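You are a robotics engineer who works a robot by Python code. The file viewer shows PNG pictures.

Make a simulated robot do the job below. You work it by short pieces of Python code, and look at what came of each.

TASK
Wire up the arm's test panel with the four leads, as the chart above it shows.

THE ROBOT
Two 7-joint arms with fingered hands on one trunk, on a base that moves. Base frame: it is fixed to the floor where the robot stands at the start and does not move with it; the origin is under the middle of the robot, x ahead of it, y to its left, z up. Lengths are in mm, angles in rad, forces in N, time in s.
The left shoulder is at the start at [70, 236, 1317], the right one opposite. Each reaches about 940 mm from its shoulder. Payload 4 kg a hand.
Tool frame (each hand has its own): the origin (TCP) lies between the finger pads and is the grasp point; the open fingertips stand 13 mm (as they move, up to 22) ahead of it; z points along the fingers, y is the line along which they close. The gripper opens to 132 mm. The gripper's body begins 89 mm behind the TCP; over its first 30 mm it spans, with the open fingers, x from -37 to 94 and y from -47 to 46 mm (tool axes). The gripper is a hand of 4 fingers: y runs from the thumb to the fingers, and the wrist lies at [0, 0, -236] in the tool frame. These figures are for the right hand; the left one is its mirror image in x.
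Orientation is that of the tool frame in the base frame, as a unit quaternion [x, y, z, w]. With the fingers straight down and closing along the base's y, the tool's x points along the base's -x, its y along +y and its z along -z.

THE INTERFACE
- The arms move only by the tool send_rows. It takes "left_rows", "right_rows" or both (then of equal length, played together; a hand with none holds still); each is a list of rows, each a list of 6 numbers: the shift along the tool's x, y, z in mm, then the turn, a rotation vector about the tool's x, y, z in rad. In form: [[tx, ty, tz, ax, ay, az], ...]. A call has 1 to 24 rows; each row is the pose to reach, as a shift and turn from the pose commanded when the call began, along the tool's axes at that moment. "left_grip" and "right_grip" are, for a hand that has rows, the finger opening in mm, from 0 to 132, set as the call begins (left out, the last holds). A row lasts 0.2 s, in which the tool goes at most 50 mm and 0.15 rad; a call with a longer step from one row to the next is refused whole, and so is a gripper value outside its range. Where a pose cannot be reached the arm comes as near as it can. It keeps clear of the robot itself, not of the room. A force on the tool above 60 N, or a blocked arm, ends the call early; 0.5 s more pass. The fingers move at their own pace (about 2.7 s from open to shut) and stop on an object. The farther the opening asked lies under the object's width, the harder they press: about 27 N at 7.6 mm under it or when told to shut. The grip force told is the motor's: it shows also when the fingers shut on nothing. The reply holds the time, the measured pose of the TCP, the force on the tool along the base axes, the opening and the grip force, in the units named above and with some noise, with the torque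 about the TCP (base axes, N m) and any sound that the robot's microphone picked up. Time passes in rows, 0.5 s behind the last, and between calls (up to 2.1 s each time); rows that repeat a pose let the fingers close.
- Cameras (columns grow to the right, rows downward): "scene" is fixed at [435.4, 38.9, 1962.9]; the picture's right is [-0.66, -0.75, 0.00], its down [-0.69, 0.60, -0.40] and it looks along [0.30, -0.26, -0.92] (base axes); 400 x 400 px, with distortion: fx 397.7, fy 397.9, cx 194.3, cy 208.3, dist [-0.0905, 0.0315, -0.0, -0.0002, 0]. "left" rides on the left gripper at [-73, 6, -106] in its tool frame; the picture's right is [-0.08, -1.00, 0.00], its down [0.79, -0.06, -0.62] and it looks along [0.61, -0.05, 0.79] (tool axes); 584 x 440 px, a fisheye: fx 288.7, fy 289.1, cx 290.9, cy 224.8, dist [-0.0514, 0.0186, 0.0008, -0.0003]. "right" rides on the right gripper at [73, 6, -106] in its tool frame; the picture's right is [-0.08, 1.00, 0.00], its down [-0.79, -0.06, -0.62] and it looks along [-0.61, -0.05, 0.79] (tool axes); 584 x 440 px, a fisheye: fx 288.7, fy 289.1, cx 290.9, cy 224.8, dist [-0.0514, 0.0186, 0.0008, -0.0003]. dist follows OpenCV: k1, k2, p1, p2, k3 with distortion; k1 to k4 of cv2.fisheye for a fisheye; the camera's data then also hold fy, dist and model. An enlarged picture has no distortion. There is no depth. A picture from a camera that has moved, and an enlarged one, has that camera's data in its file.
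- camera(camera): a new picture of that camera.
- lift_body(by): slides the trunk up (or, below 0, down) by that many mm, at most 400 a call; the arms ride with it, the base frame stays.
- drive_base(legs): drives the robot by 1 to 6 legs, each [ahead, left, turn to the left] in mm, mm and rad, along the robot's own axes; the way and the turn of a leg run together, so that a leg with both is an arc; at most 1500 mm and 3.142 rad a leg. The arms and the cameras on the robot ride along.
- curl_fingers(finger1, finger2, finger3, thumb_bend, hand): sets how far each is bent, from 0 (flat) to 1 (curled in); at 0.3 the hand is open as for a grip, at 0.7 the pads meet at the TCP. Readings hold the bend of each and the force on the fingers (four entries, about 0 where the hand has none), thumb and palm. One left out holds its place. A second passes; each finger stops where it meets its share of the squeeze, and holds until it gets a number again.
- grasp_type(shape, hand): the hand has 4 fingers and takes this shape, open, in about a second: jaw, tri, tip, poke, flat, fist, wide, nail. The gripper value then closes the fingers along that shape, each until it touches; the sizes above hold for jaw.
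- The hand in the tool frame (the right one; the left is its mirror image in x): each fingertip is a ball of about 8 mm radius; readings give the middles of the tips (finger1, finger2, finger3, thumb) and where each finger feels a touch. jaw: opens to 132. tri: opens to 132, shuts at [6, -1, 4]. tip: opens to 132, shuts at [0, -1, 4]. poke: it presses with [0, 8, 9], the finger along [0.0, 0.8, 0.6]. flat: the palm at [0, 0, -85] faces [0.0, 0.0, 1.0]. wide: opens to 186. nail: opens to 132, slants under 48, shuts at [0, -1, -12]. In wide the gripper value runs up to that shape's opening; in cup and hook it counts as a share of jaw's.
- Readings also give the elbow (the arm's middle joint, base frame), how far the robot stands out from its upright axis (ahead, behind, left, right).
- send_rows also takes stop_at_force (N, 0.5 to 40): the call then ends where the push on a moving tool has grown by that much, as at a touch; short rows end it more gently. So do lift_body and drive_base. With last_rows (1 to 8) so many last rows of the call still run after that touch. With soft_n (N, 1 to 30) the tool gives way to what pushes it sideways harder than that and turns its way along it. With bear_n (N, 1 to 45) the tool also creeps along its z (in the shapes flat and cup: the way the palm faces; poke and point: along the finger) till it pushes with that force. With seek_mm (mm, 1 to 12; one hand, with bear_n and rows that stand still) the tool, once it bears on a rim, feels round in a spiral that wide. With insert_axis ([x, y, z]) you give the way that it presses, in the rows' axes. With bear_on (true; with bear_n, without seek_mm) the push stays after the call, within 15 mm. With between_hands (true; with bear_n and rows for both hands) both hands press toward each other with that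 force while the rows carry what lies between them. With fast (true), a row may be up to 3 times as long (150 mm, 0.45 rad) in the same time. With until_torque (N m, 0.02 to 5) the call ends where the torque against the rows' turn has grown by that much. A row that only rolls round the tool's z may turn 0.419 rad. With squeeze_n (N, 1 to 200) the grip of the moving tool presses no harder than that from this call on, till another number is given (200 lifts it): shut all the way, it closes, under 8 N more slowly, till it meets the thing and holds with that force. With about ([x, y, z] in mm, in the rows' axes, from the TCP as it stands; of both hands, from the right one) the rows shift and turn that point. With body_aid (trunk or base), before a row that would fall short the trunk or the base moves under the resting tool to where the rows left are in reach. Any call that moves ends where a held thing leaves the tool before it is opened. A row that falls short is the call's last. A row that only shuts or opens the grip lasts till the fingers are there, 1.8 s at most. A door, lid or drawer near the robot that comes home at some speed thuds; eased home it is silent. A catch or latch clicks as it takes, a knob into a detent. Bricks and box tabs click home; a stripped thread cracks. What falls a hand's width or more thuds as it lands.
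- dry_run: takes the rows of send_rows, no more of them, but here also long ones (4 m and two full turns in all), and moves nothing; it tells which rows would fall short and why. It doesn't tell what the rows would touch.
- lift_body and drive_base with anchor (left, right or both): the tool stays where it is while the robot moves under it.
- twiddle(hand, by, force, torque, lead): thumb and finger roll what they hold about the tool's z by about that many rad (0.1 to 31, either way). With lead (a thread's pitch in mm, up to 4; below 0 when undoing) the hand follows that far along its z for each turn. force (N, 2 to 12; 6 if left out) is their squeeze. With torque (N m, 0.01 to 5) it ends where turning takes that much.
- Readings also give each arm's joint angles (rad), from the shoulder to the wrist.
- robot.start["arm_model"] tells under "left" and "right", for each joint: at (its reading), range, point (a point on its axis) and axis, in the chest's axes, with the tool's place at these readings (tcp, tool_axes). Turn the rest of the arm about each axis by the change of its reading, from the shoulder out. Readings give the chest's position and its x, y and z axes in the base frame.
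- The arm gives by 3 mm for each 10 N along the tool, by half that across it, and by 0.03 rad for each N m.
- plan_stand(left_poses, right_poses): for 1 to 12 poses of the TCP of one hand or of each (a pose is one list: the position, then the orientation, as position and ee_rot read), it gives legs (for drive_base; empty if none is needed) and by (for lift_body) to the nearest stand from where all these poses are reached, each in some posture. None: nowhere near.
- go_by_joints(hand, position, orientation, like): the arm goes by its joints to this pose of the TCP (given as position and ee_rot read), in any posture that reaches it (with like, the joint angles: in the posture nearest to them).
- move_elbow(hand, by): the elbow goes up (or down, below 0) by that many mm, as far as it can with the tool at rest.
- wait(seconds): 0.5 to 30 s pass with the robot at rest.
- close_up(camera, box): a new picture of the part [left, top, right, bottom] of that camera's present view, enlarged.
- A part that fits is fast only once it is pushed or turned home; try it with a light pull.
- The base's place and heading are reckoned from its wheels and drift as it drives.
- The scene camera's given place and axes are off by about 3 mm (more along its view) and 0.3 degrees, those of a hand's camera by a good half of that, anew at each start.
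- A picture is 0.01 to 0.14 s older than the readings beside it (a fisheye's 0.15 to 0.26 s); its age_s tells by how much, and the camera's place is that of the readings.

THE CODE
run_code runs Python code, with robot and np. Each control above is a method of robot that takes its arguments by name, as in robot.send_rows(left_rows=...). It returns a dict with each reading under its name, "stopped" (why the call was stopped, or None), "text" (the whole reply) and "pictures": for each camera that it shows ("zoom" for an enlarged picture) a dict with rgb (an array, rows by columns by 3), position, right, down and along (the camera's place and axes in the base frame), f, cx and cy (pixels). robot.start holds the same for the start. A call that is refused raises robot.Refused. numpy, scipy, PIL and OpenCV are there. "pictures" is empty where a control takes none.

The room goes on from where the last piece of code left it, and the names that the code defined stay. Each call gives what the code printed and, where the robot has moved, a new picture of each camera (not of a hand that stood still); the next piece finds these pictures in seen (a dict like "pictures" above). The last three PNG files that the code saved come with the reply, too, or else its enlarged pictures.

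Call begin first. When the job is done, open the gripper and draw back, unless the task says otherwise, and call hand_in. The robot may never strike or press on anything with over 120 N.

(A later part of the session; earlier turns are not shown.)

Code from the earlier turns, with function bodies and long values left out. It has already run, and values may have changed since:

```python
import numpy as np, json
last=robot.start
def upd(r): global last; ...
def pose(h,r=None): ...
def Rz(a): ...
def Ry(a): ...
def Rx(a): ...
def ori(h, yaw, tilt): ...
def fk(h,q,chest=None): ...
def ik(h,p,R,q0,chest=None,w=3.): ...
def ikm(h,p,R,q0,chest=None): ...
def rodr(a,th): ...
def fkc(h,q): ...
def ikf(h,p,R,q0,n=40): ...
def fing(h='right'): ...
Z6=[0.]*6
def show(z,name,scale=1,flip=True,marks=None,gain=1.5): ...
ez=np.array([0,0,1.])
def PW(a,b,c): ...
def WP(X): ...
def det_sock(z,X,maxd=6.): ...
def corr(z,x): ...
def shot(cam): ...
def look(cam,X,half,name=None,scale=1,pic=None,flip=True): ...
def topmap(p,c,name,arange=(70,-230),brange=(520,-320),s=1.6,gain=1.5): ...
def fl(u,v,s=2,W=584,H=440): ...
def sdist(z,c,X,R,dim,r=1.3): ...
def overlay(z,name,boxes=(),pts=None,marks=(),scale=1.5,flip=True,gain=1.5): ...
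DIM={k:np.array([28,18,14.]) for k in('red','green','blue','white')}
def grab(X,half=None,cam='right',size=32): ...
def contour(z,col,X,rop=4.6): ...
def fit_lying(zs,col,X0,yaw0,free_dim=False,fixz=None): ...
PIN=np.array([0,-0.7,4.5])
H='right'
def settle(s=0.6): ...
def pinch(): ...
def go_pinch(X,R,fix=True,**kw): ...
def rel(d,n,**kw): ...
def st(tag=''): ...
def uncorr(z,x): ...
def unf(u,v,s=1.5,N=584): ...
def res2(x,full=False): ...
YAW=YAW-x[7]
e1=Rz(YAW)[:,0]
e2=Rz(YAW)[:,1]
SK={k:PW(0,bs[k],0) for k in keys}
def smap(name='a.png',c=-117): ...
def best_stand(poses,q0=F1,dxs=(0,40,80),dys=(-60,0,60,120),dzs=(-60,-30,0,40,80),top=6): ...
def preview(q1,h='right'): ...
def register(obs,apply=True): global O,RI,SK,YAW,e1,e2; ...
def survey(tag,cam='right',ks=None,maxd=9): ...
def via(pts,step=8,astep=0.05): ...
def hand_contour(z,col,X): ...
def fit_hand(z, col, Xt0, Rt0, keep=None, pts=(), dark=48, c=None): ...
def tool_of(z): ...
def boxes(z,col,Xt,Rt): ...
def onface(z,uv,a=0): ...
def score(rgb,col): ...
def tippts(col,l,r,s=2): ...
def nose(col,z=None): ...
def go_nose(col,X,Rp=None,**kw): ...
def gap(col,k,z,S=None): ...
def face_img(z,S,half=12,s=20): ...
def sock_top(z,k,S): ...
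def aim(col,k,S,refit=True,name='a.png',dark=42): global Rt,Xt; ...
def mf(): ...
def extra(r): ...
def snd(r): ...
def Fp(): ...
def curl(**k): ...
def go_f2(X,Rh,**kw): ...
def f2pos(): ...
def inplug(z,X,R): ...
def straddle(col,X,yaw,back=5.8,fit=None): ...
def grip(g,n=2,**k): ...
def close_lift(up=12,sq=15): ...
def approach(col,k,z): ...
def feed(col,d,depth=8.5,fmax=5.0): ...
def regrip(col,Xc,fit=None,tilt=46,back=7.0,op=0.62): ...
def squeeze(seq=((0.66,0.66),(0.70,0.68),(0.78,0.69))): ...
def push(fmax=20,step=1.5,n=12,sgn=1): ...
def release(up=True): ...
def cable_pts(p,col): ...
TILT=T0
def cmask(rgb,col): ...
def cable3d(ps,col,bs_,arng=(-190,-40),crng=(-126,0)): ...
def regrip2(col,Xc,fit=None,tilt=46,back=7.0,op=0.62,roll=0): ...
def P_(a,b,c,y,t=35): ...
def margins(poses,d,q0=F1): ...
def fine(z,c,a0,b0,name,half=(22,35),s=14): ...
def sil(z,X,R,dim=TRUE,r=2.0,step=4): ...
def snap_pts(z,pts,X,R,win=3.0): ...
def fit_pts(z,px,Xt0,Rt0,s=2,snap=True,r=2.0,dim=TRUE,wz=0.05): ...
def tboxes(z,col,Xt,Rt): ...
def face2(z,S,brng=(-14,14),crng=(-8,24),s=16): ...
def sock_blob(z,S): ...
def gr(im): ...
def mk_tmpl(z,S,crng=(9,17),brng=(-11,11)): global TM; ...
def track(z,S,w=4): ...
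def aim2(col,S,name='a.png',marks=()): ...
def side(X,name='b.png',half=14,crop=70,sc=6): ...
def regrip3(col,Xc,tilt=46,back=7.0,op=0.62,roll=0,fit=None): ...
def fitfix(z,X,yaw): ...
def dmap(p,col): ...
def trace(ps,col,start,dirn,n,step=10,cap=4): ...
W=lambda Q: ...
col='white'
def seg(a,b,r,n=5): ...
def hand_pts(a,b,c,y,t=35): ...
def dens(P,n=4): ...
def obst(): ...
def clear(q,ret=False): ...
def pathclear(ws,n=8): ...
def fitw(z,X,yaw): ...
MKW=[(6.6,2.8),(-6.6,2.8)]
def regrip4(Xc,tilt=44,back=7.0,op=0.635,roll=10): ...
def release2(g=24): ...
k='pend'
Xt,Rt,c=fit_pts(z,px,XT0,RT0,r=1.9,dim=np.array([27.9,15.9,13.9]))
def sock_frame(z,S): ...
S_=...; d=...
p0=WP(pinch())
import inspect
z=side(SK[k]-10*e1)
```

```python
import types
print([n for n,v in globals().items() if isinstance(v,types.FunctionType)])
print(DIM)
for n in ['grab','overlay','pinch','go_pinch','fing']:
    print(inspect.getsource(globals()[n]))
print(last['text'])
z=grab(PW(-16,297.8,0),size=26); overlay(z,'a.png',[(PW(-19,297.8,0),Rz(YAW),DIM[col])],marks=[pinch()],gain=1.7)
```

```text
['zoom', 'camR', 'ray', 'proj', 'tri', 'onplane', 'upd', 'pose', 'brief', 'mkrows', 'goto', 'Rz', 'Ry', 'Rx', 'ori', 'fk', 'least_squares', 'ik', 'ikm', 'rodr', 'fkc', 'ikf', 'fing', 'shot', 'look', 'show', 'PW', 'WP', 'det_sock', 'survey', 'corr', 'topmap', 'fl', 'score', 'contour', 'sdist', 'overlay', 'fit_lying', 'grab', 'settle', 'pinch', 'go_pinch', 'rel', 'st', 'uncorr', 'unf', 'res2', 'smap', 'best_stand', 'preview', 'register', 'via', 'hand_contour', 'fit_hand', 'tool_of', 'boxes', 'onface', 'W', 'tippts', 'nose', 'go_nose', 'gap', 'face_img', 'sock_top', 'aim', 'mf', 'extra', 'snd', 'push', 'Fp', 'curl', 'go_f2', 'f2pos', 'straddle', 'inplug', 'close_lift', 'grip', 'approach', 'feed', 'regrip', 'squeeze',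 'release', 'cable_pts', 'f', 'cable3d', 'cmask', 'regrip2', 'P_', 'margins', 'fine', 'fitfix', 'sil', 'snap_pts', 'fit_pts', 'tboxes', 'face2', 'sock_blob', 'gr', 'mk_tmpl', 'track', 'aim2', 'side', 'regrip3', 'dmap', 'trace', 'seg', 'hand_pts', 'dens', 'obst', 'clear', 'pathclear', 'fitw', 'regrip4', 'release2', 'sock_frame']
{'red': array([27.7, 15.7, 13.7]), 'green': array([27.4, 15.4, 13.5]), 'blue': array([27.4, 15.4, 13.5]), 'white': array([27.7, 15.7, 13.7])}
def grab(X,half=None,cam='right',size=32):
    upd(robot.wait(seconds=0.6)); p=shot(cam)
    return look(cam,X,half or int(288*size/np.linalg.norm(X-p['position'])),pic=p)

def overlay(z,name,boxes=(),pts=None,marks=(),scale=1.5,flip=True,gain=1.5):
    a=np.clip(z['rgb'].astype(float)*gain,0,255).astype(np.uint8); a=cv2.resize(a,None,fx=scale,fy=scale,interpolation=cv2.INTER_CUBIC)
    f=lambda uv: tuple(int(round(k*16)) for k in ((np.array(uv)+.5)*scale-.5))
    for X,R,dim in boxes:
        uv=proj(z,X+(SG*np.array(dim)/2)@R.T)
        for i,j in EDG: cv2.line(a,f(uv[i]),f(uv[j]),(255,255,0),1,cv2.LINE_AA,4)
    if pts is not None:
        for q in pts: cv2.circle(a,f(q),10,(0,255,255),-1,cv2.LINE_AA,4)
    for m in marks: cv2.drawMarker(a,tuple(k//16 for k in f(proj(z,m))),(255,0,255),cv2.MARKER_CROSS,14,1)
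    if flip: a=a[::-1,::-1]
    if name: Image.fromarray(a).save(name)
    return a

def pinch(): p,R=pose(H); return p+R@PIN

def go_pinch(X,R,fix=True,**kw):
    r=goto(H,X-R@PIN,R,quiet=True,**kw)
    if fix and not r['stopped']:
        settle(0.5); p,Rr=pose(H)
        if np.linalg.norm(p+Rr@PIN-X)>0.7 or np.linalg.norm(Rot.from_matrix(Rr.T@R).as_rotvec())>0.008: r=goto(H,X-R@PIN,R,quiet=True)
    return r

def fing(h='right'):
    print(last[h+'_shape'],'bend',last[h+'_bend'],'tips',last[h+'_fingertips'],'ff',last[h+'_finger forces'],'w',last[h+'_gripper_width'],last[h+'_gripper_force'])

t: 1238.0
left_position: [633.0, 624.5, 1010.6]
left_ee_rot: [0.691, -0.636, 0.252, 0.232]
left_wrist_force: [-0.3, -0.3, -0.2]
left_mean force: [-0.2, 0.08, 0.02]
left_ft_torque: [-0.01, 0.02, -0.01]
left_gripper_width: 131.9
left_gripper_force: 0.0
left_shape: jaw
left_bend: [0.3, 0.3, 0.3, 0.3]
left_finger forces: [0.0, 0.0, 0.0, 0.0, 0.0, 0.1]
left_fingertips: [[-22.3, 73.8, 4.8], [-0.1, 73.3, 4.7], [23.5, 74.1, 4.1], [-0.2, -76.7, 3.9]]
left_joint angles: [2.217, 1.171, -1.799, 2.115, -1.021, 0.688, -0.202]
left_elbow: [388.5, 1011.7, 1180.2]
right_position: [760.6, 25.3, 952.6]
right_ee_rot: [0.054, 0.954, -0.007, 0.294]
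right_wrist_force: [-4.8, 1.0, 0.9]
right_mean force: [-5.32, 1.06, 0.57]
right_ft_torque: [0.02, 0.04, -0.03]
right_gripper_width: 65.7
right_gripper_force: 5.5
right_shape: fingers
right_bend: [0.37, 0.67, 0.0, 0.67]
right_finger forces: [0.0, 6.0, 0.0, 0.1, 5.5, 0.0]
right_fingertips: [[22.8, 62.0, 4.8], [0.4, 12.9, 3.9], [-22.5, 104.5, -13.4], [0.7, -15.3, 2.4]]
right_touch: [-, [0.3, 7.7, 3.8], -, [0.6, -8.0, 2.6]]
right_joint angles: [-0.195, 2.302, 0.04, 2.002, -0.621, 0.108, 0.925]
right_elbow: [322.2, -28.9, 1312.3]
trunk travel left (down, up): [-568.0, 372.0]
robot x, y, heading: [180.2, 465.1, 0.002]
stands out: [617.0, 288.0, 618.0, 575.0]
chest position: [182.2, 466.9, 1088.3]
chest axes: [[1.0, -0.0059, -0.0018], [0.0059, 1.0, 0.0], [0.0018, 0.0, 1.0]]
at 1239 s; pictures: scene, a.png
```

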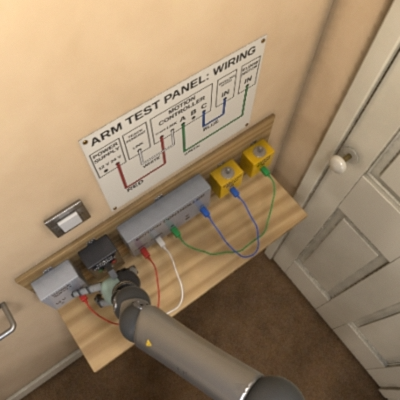

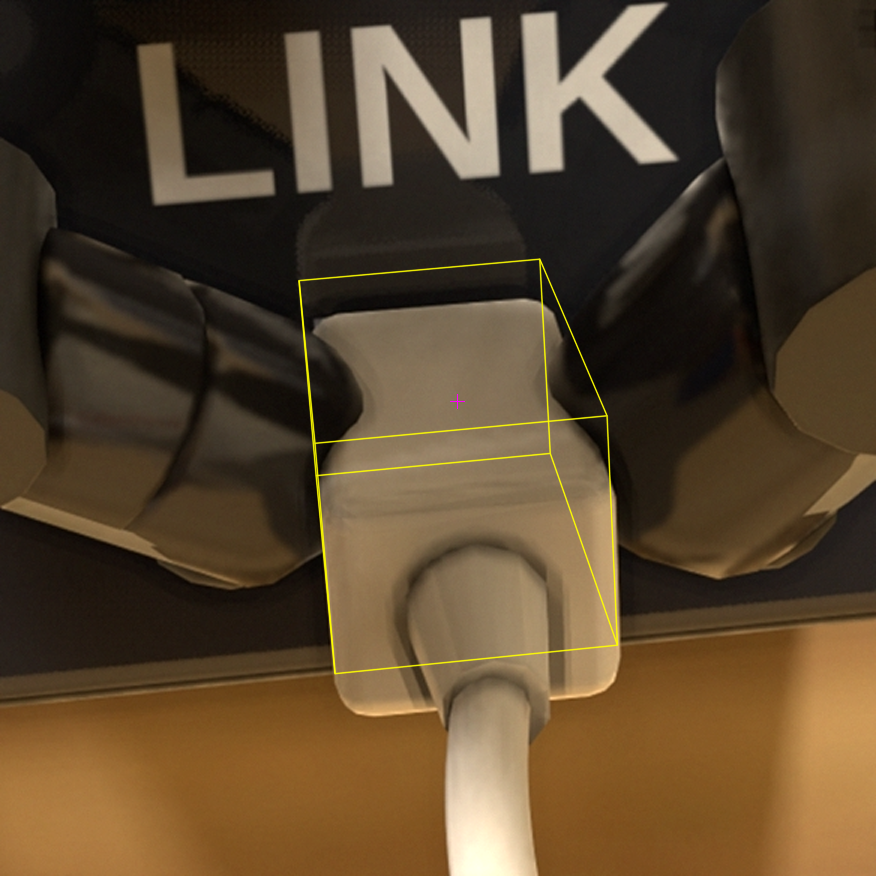

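```python
print(PIN, np.degrees(TILT), np.degrees(YAW))
```

```text
[ 0.  -0.7  4.5] 35.0 -4.526543226639246
at 1239 s; pictures: none, as the robot has not moved
```

```python
upd(robot.send_rows(right_rows=[Z6],squeeze_n=20)); fing()
curl(finger2=0.72,thumb_bend=0.72); settle(0.5); st(); fing()
z2=side(SK[k]-10*e1)
```

```text
fingers bend [0.37, 0.67, 0.0, 0.67] tips [[22.8, 62.0, 4.8], [0.4, 12.9, 3.9], [-22.5, 104.5, -13.4], [0.7, -15.3, 2.4]] ff [0.0, 6.0, 0.0, 0.0, 5.4, 0.0] w 65.7 5.8
 pinch [-21.49 296.02   2.99] F [-6.28 -1.8   0.1 ] w 61.8 8.3 stop None []
fingers bend [0.37, 0.65, 0.0, 0.7] tips [[22.8, 62.0, 4.8], [0.0, 15.8, 7.4], [-23.4, 105.0, -14.7], [0.0, -11.4, 4.9]] ff [0.1, 7.1, 0.0, 0.1, 8.7, 0.0] w 61.8 8.3
px per mm along -a, b, c [array([16.9,  1.3]), array([-5.1,  2. ]), array([  0.6, -17.5])]
at 1240 s; pictures: scene, right, b.png
```

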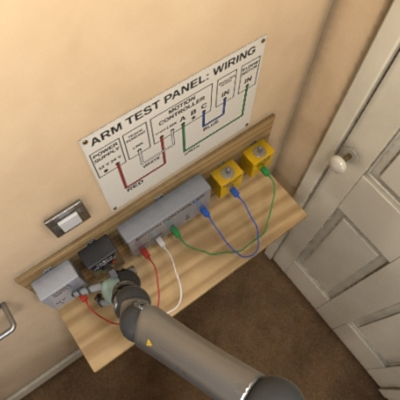

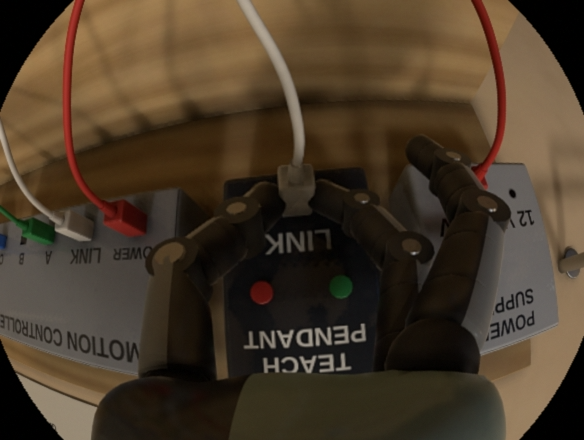

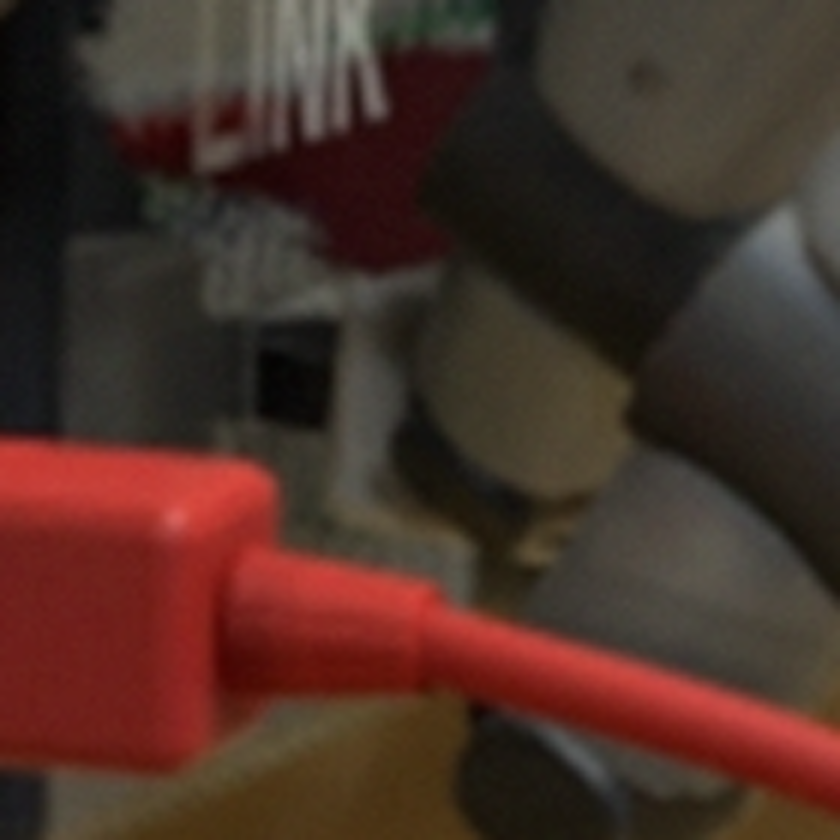

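```python
rel(-1.8*e2,3); settle(); st(); fing()
z2=side(SK[k]-10*e1)
z=grab(PW(-16,297.8,0),size=26); overlay(z,'a.png',[(PW(-19,297.8,0),Rz(YAW),DIM[col])],marks=[pinch()],gain=1.7)
```

```text
pinch [-21.44 295.52   2.6 ] F [-5.57 -0.64  1.4 ] w 61.7 7.7 stop None []
fingers bend [0.37, 0.65, 0.0, 0.7] tips [[22.8, 62.0, 4.8], [0.0, 15.8, 7.4], [-23.4, 105.0, -14.7], [0.0, -11.4, 4.9]] ff [0.0, 7.6, 0.0, 0.0, 8.2, 0.0] w 61.7 7.7
px per mm along -a, b, c [array([16.9,  1.3]), array([-5.1,  2. ]), array([  0.6, -17.5])]
at 1242 s; pictures: scene, b.png, a.png
```

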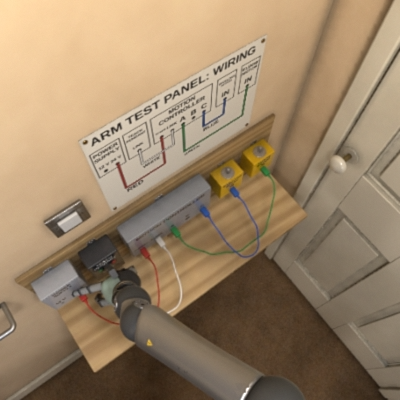

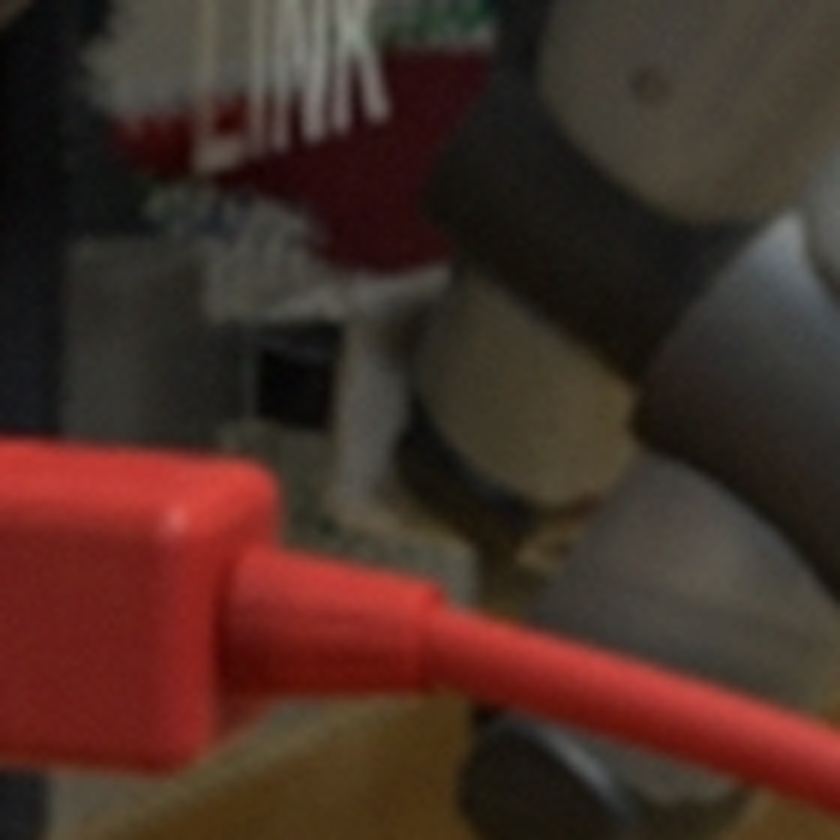

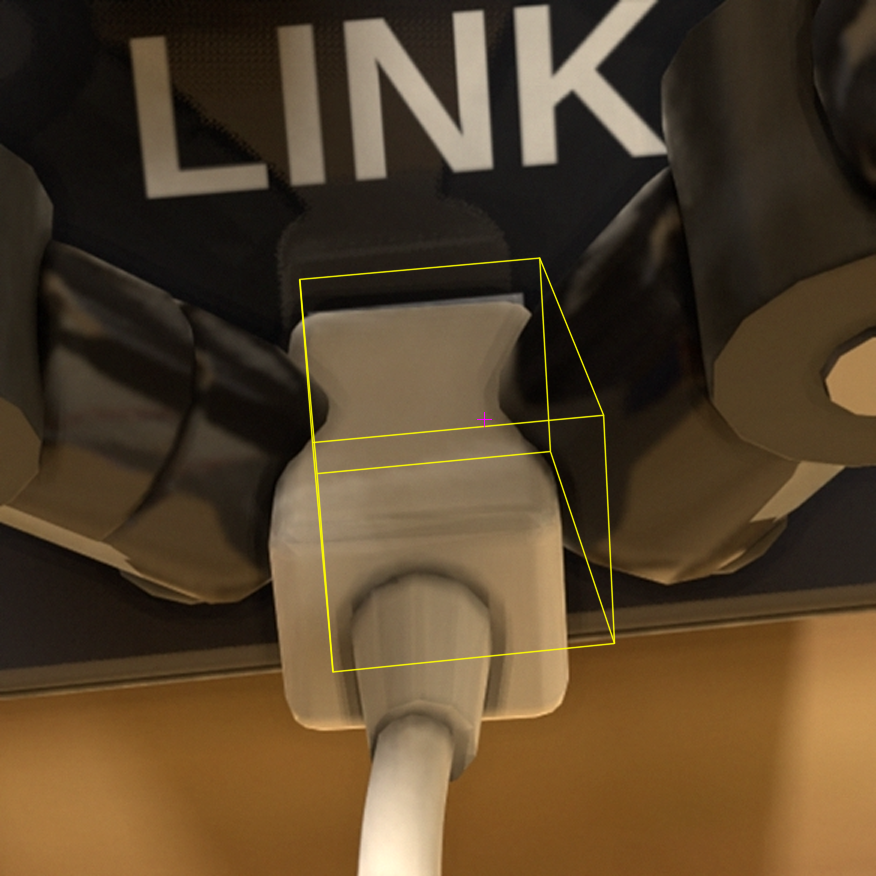

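```python
rel(-2.0*e2+1.6*ez+0.3*e1,4); settle(); st(); fing()
z2=side(SK[k]-10*e1)
z=grab(PW(-16,297.8,0),size=26); overlay(z,'a.png',[(PW(-19,297.8,0),Rz(YAW),DIM[col])],marks=[pinch()],gain=1.7)
```

```text
pinch [-21.37 294.53   3.49] F [-5.71  1.15  1.2 ] w 61.1 7.7 stop None []
fingers bend [0.37, 0.64, 0.0, 0.7] tips [[22.8, 62.0, 4.8], [0.0, 15.8, 7.4], [-23.4, 105.0, -14.7], [0.4, -10.1, 4.2]] ff [0.0, 8.3, 0.0, 0.0, 7.2, 0.1] w 61.1 7.7
px per mm along -a, b, c [array([16.9,  1.3]), array([-5.1,  2. ]), array([  0.6, -17.5])]
at 1245 s; pictures: scene, b.png, a.png
```

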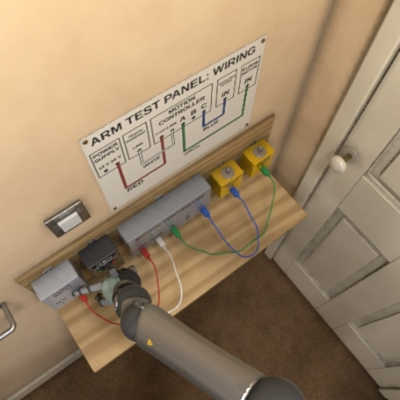

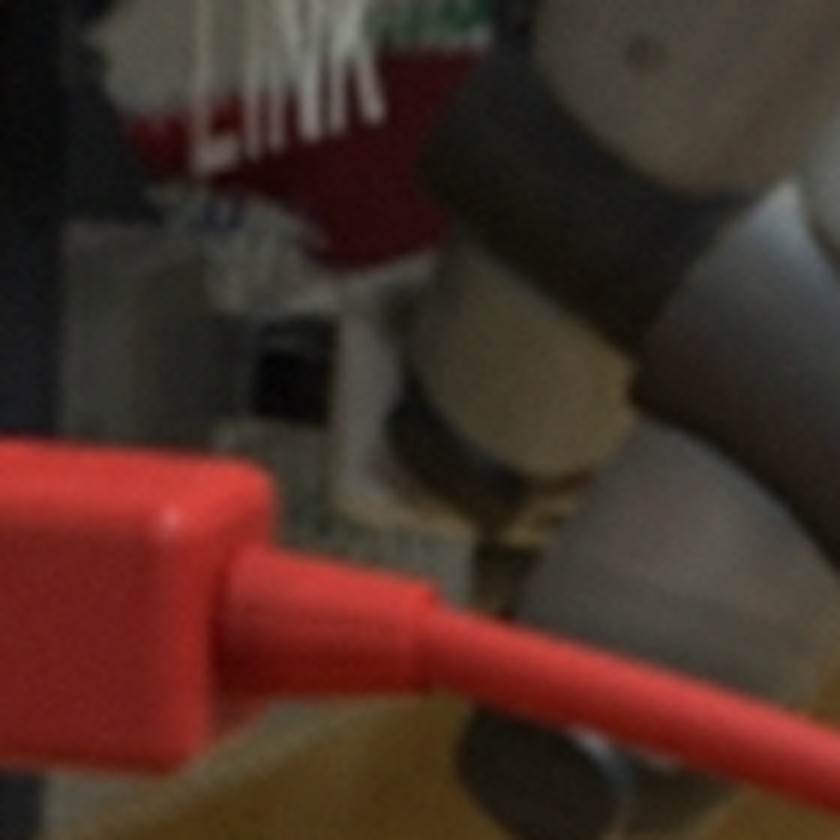

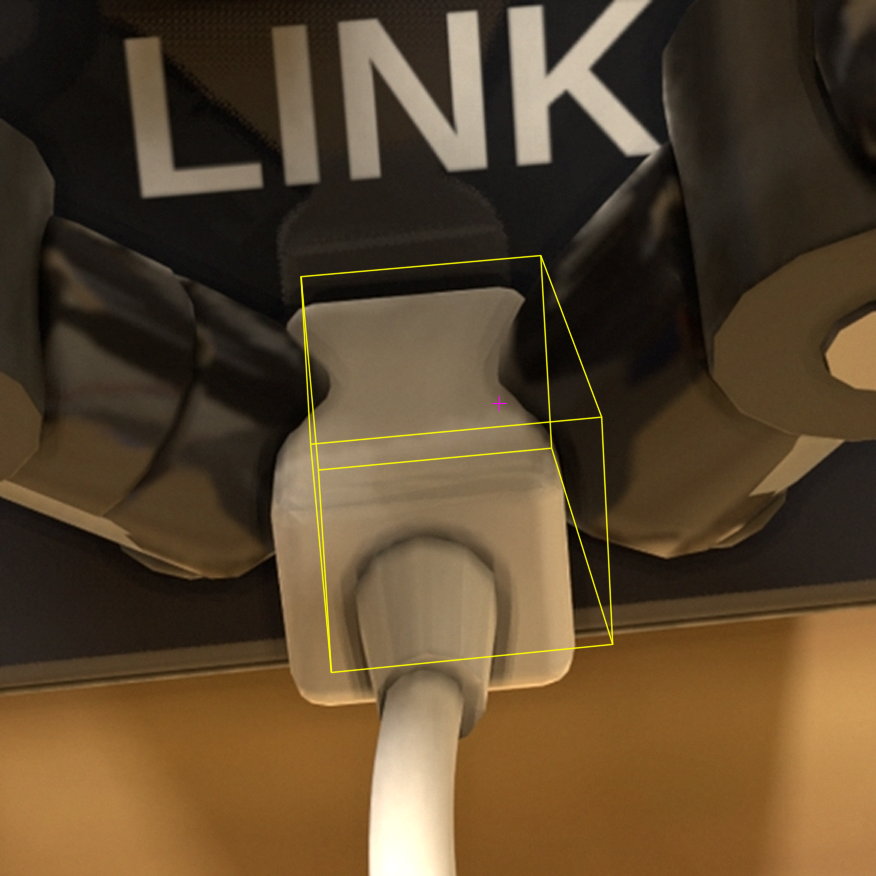

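```python
for i in range(3):
    F=Fp()
    if abs(F[0])<1.5: break
    push(99,min(2.5,abs(F[0])/2.6),1,sgn=np.sign(F[0]))
curl(finger2=0.62,thumb_bend=0.635); fing(); st()
rel((298.6-WP(pinch())[1])*e2,4); settle(); st(); fing()
z2=side(SK[k]-10*e1)
z=grab(PW(-16,297.8,0),size=26); overlay(z,'a.png',[(PW(-19,297.8,0),Rz(YAW),DIM[col])],marks=[pinch()],gain=1.7)
```

```text
[-21.78 294.79   3.2 ] [-2.12  1.19 -0.68] [0.1, 7.8, 0.0, 0.1, 6.9, 0.0] []
    [-22.37 294.55   3.8 ] [0.43 0.94 0.37] [0.0, 7.7, 0.1, 0.0, 6.8, 0.0] []
fingers bend [0.37, 0.62, 0.0, 0.63] tips [[22.8, 62.0, 4.8], [0.4, 20.8, 5.1], [-23.4, 105.0, -14.7], [0.1, -21.4, 3.2]] ff [0.0, 0.0, 0.1, 0.0, 0.0, 0.0] w 72.1 0.0
 pinch [-22.18 294.76   3.7 ] F [0.5  0.04 0.8 ] w 72.1 0.0 stop None []
 pinch [-20.57 298.5    4.7 ] F [-0.03  0.4   0.  ] w 72.1 0.0 stop None []
fingers bend [0.37, 0.62, 0.0, 0.63] tips [[22.8, 62.0, 4.8], [0.4, 20.8, 5.1], [-23.4, 105.0, -14.7], [0.2, -22.5, 3.8]] ff [0.0, 0.0, 0.0, 0.0, 0.1, 0.0] w 72.1 0.0
px per mm along -a, b, c [array([16.9,  1.4]), array([-5.1,  2. ]), array([  0.6, -17.5])]
at 1250 s; pictures: scene, right, b.png, a.png
```

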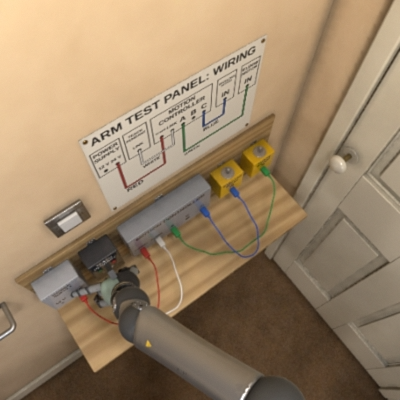

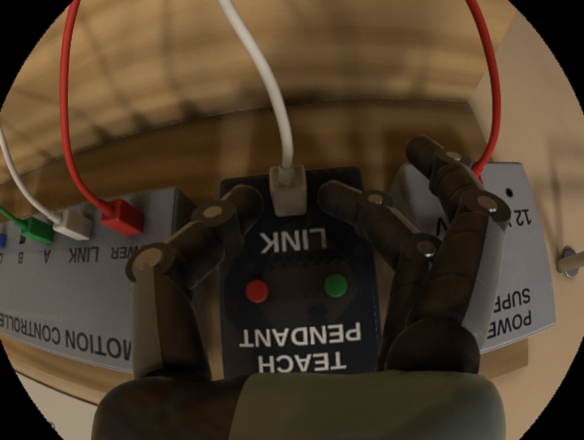

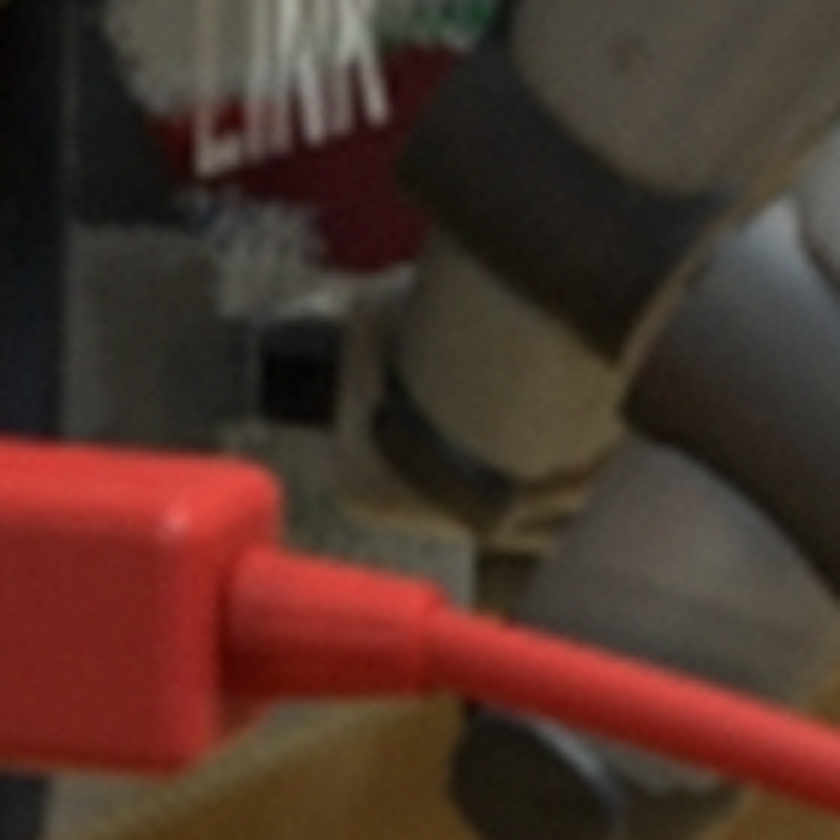

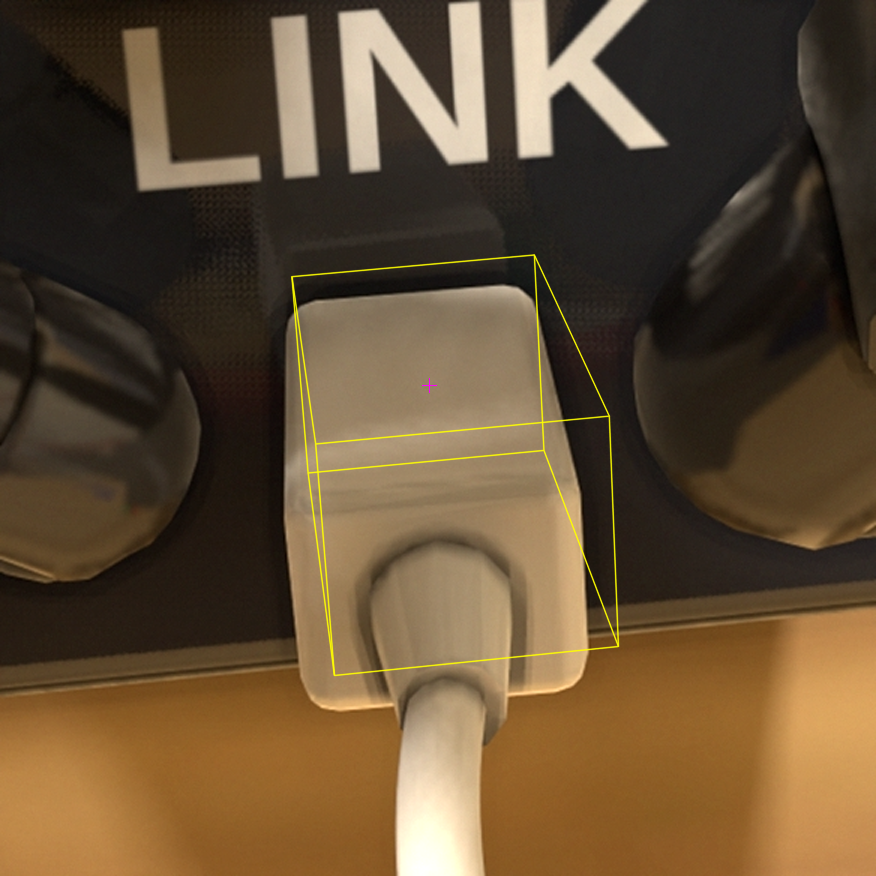

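```python
z=regrip4(PW(-18.8,298.7,-1.2))
z2=side(SK[k]-10*e1)
```

```text
fingers bend [0.37, 0.63, 0.0, 0.63] tips [[22.8, 62.0, 4.8], [-0.1, 20.4, 4.6], [-23.4, 105.0, -14.7], [0.2, -22.5, 3.8]] ff [0.0, 0.0, 0.1, 0.0, 0.0, 0.1] w 72.1 0.1
 pinch [-26.35 298.57   3.01] F [ 1.1  -0.01  0.3 ] w 72.1 0.3 stop None []
fingers bend [0.37, 0.63, 0.0, 0.63] tips [[22.8, 62.0, 4.8], [-0.1, 20.4, 4.6], [-23.4, 105.0, -14.7], [0.2, -22.5, 3.8]] ff [0.1, 0.0, 0.1, 0.1, 0.0, 0.0] w 72.1 0.3
 pinch [-26.24 298.37  -0.79] F [0.34 0.73 1.  ] w 72.1 0.1 stop None []
fingers bend [0.37, 0.63, 0.0, 0.63] tips [[22.8, 62.0, 4.8], [-0.1, 20.4, 4.6], [-23.4, 105.0, -14.7], [0.2, -22.5, 3.8]] ff [0.0, 0.0, 0.0, 0.0, 0.0, 0.1] w 72.1 0.1
px per mm along -a, b, c [array([16.9,  1.4]), array([-5.1,  2. ]), array([  0.6, -17.5])]
at 1256 s; pictures: scene, right, a.png, b.png
```

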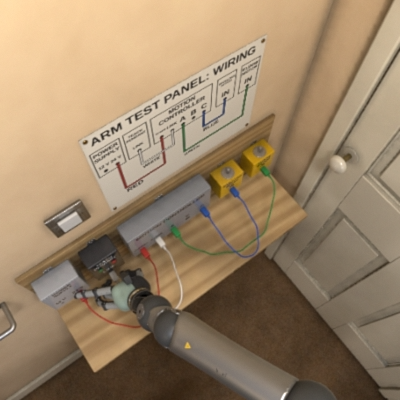

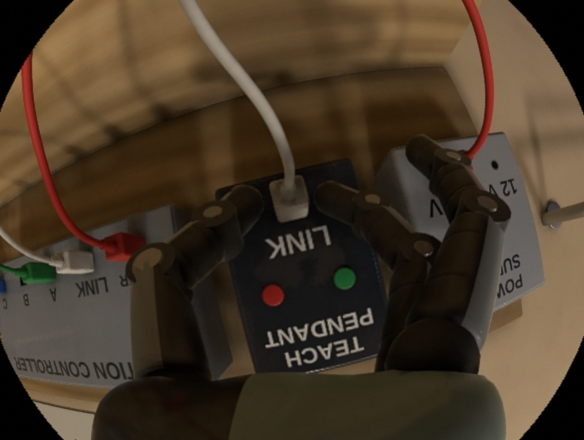

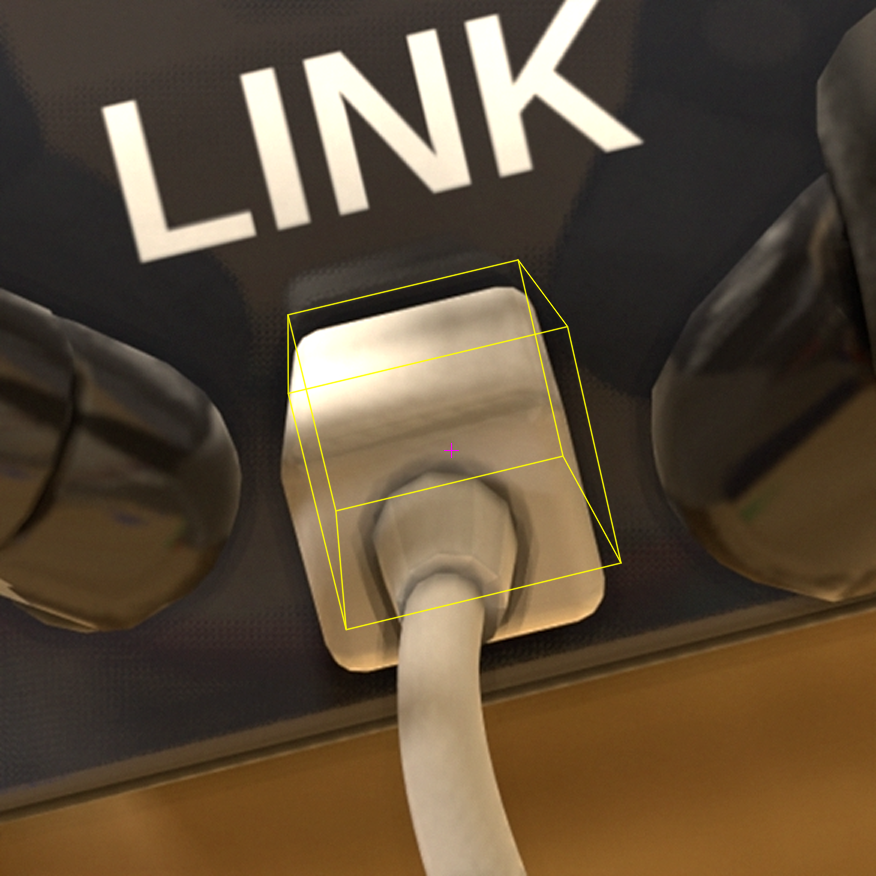

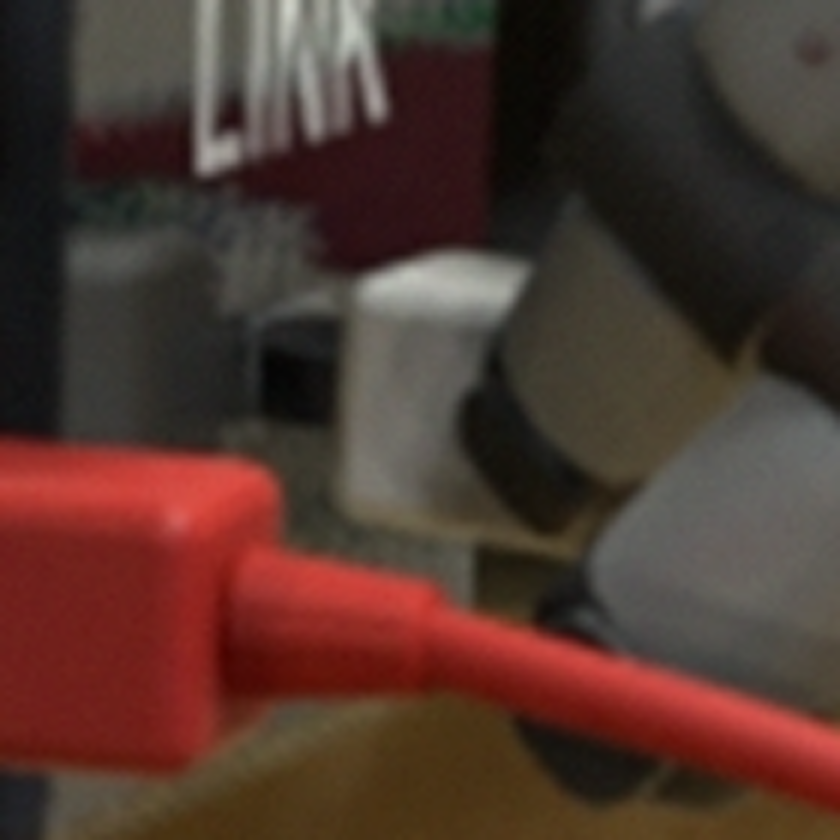

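```python
rel(-1.8*ez+0.7*e2,3); settle(); st(); fing()
grip(22,squeeze_n=200); grip(0,squeeze_n=200); curl(finger1=0,finger3=0); settle(); st(); fing()
z=grab(PW(-18.8,298.7,-2),size=26); overlay(z,'a.png',[],marks=[pinch()],gain=1.7)
z2=side(SK[k]-10*e1)
```

```text
pinch [-26.31 300.57  -1.69] F [-0.86 -0.57 -0.5 ] w 72.1 0.1 stop None []
fingers bend [0.37, 0.63, 0.0, 0.63] tips [[22.8, 62.0, 4.8], [-0.1, 20.4, 4.6], [-23.4, 105.0, -14.7], [0.2, -22.5, 3.8]] ff [0.0, 0.0, 0.0, 0.0, 0.1, 0.0] w 72.1 0.1
tip bend [0.0, 0.64, 0.0, 0.63] tips [[23.6, 103.7, -14.4], [-0.4, 18.5, 5.3], [-23.1, 103.0, -11.7], [0.2, -19.7, 2.5]] ff [0.0, 0.1, 0.0, 0.0, 0.0, 0.1] w 22.1 0.1
tip bend [0.17, 0.68, 0.23, 0.66] tips [[22.7, 84.9, 1.0], [-0.1, 12.3, 3.5], [-22.4, 80.7, 2.3], [-0.2, -15.2, 2.9]] ff [0.1, 24.2, 0.1, 0.0, 24.4, 0.0] w 12.5 27.5
 pinch [-25.63 299.62  -2.28] F [1.73 0.94 2.2 ] w 98.4 24.2 stop None []
fingers bend [0.08, 0.68, 0.0, 0.66] tips [[23.2, 95.6, -7.3], [-0.1, 12.3, 3.5], [-23.6, 102.5, -12.3], [-0.2, -15.2, 2.9]] ff [0.1, 24.3, 0.0, 0.0, 24.2, 0.1] w 98.4 24.2
px per mm along -a, b, c [array([16.9,  1.3]), array([-5.1,  2.1]), array([  0.6, -17.5])]
at 1263 s; pictures: scene, right, a.png, b.png
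```

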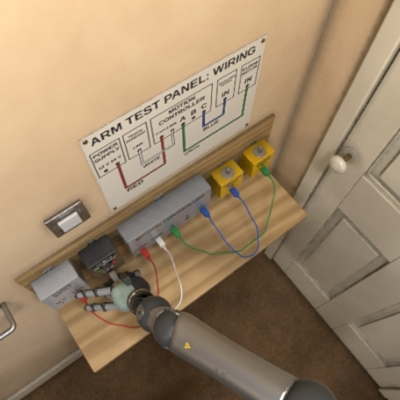

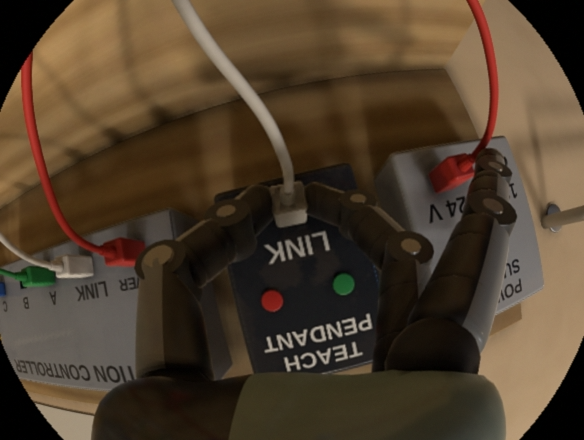

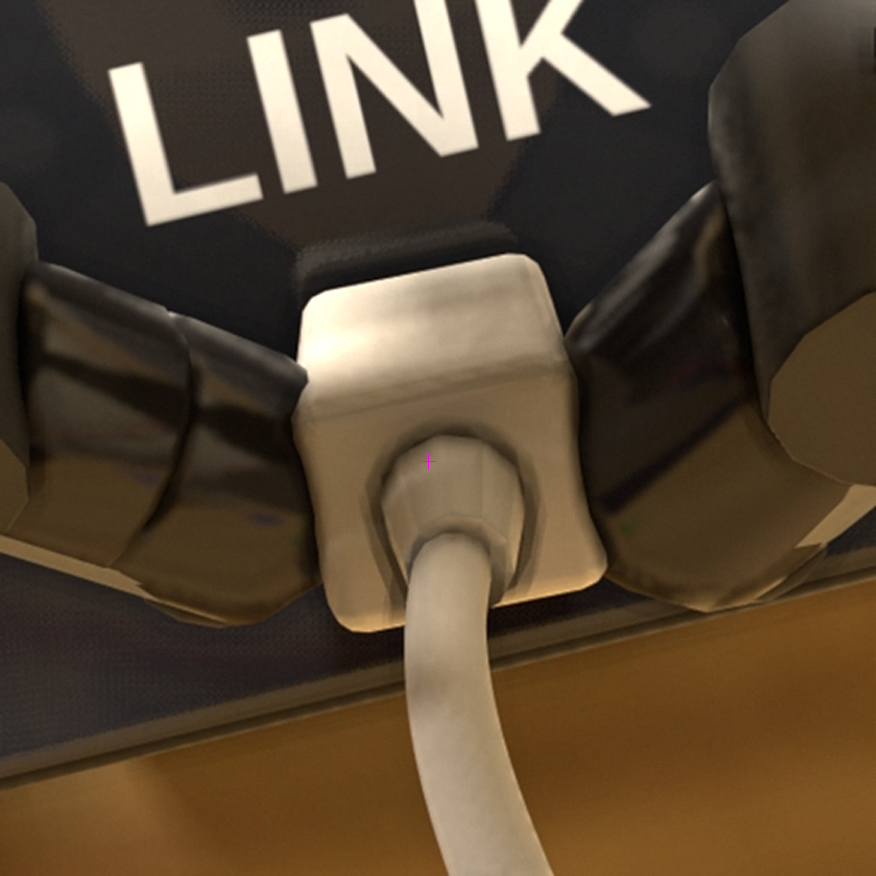

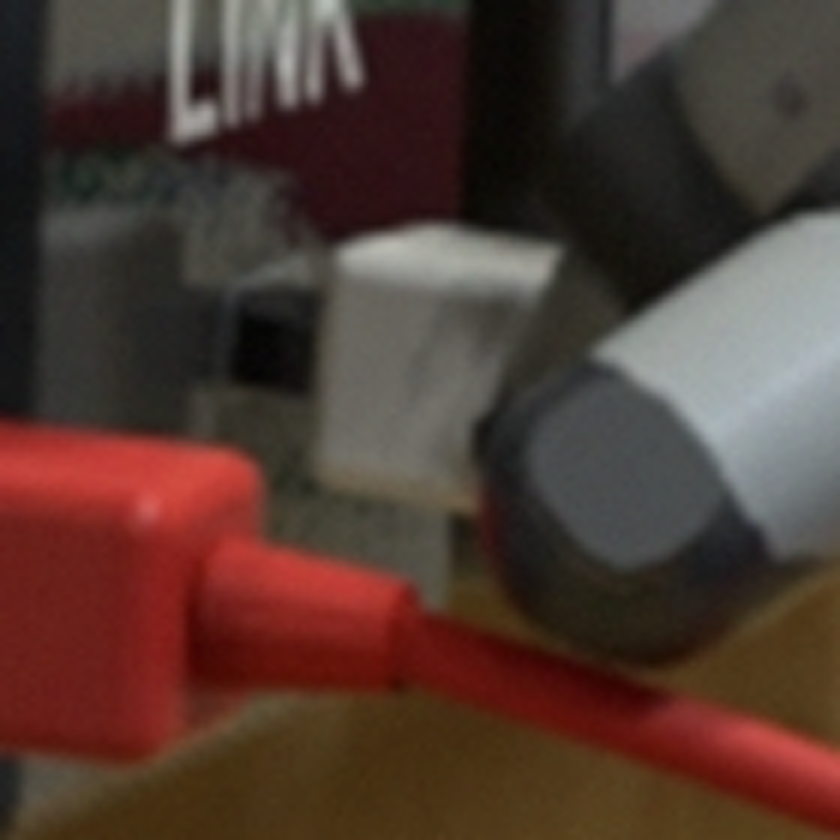

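```python
curl(finger1=0,finger3=0); settle(); st(); fing()
p,R=pose(H)
print([WP(p+R@np.array(t)) for t in last['right_fingertips']])
z2=side(SK[k]-10*e1)
```

```text
pinch [-25.62 299.52  -2.38] F [3.28 0.36 0.8 ] w 105.3 24.2 stop None []
fingers bend [0.01, 0.68, 0.0, 0.66] tips [[23.6, 102.6, -12.8], [-0.1, 12.3, 3.5], [-23.2, 103.0, -11.7], [-0.2, -15.2, 2.9]] ff [0.0, 24.5, 0.0, 0.1, 24.1, 0.0] w 105.3 24.2
[array([-54.17, 402.06,  11.63]), array([-26.19, 312.19,   0.65]), array([-19.74, 396.82,  42.92]), array([-26.65, 285.02,  -3.62])]
px per mm along -a, b, c [array([16.9,  1.3]), array([-5.1,  2.1]), array([  0.6, -17.5])]
at 1264 s; pictures: scene, right, b.png
```

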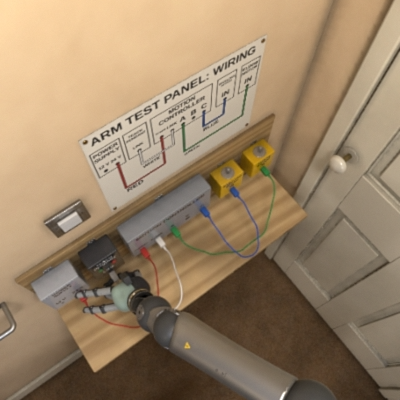

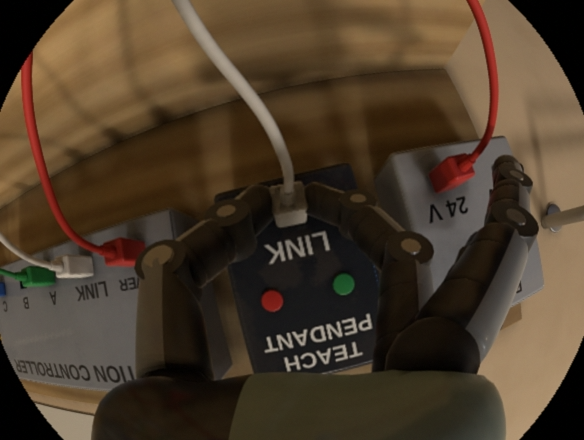

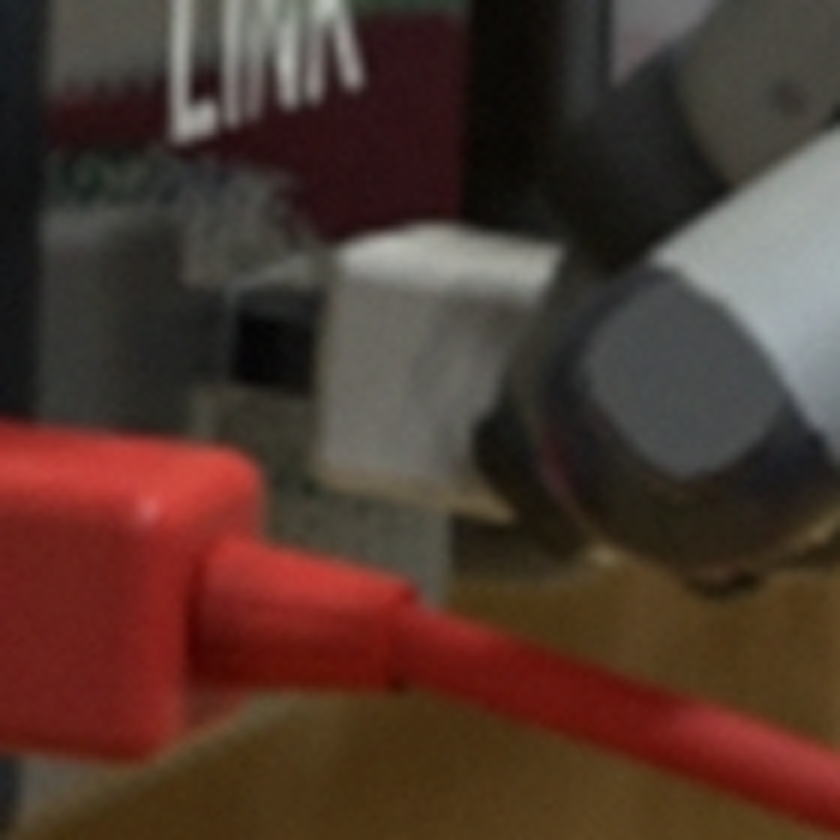

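```python
print(push(22,1.6,14)); st(); fing()
z2=side(SK[k]-10*e1)
```

```text
[-25.31 299.34  -2.49] [-1.22  0.67  0.41] [0.1, 24.9, 0.0, 0.0, 24.4, 0.0] []
    [-25.11 299.17  -2.4 ] [-4.58  0.43  0.13] [0.0, 25.2, 0.0, 0.0, 25.2, 0.0] []
    [-25.11 299.17  -2.1 ] [-5.77  0.27  0.27] [0.0, 25.3, 0.1, 0.1, 25.3, 0.0] []
    [-25.3  300.15  -3.71] [-9.46  0.61  0.07] [0.0, 25.9, 0.0, 0.0, 26.3, 0.1] []
    [-23.71 299.16  -4.11] [-12.48   0.13  -0.35] [0.1, 27.0, 0.0, 0.0, 27.2, 0.1] []
    [-23.44 299.39  -3.92] [-13.3    0.57   0.15] [0.0, 26.8, 0.0, 0.0, 27.7, 0.0] []
    [-21.96 299.61  -4.12] [-15.8   -0.21  -0.41] [0.0, 27.6, 0.1, 0.1, 29.1, 0.0] []
    [-20.26 299.94  -4.21] [-12.6   -0.35   0.6 ] [0.1, 27.5, 0.0, 0.1, 29.2, 0.0] ['heard: snap']
snap
 pinch [-20.26 299.94  -4.21] F [-12.93  -1.42   1.  ] w 105.3 28.9 stop None ['heard: snap']
fingers bend [0.01, 0.68, 0.0, 0.66] tips [[23.6, 102.6, -12.8], [-0.4, 12.8, 3.7], [-22.8, 103.9, -12.9], [0.0, -14.0, 1.9]] ff [0.1, 27.5, 0.0, 0.1, 29.2, 0.0] w 105.3 28.9
px per mm along -a, b, c [array([16.9,  1.3]), array([-5.2,  2. ]), array([  0.6, -17.5])]
at 1271 s; pictures: scene, right, b.png
```

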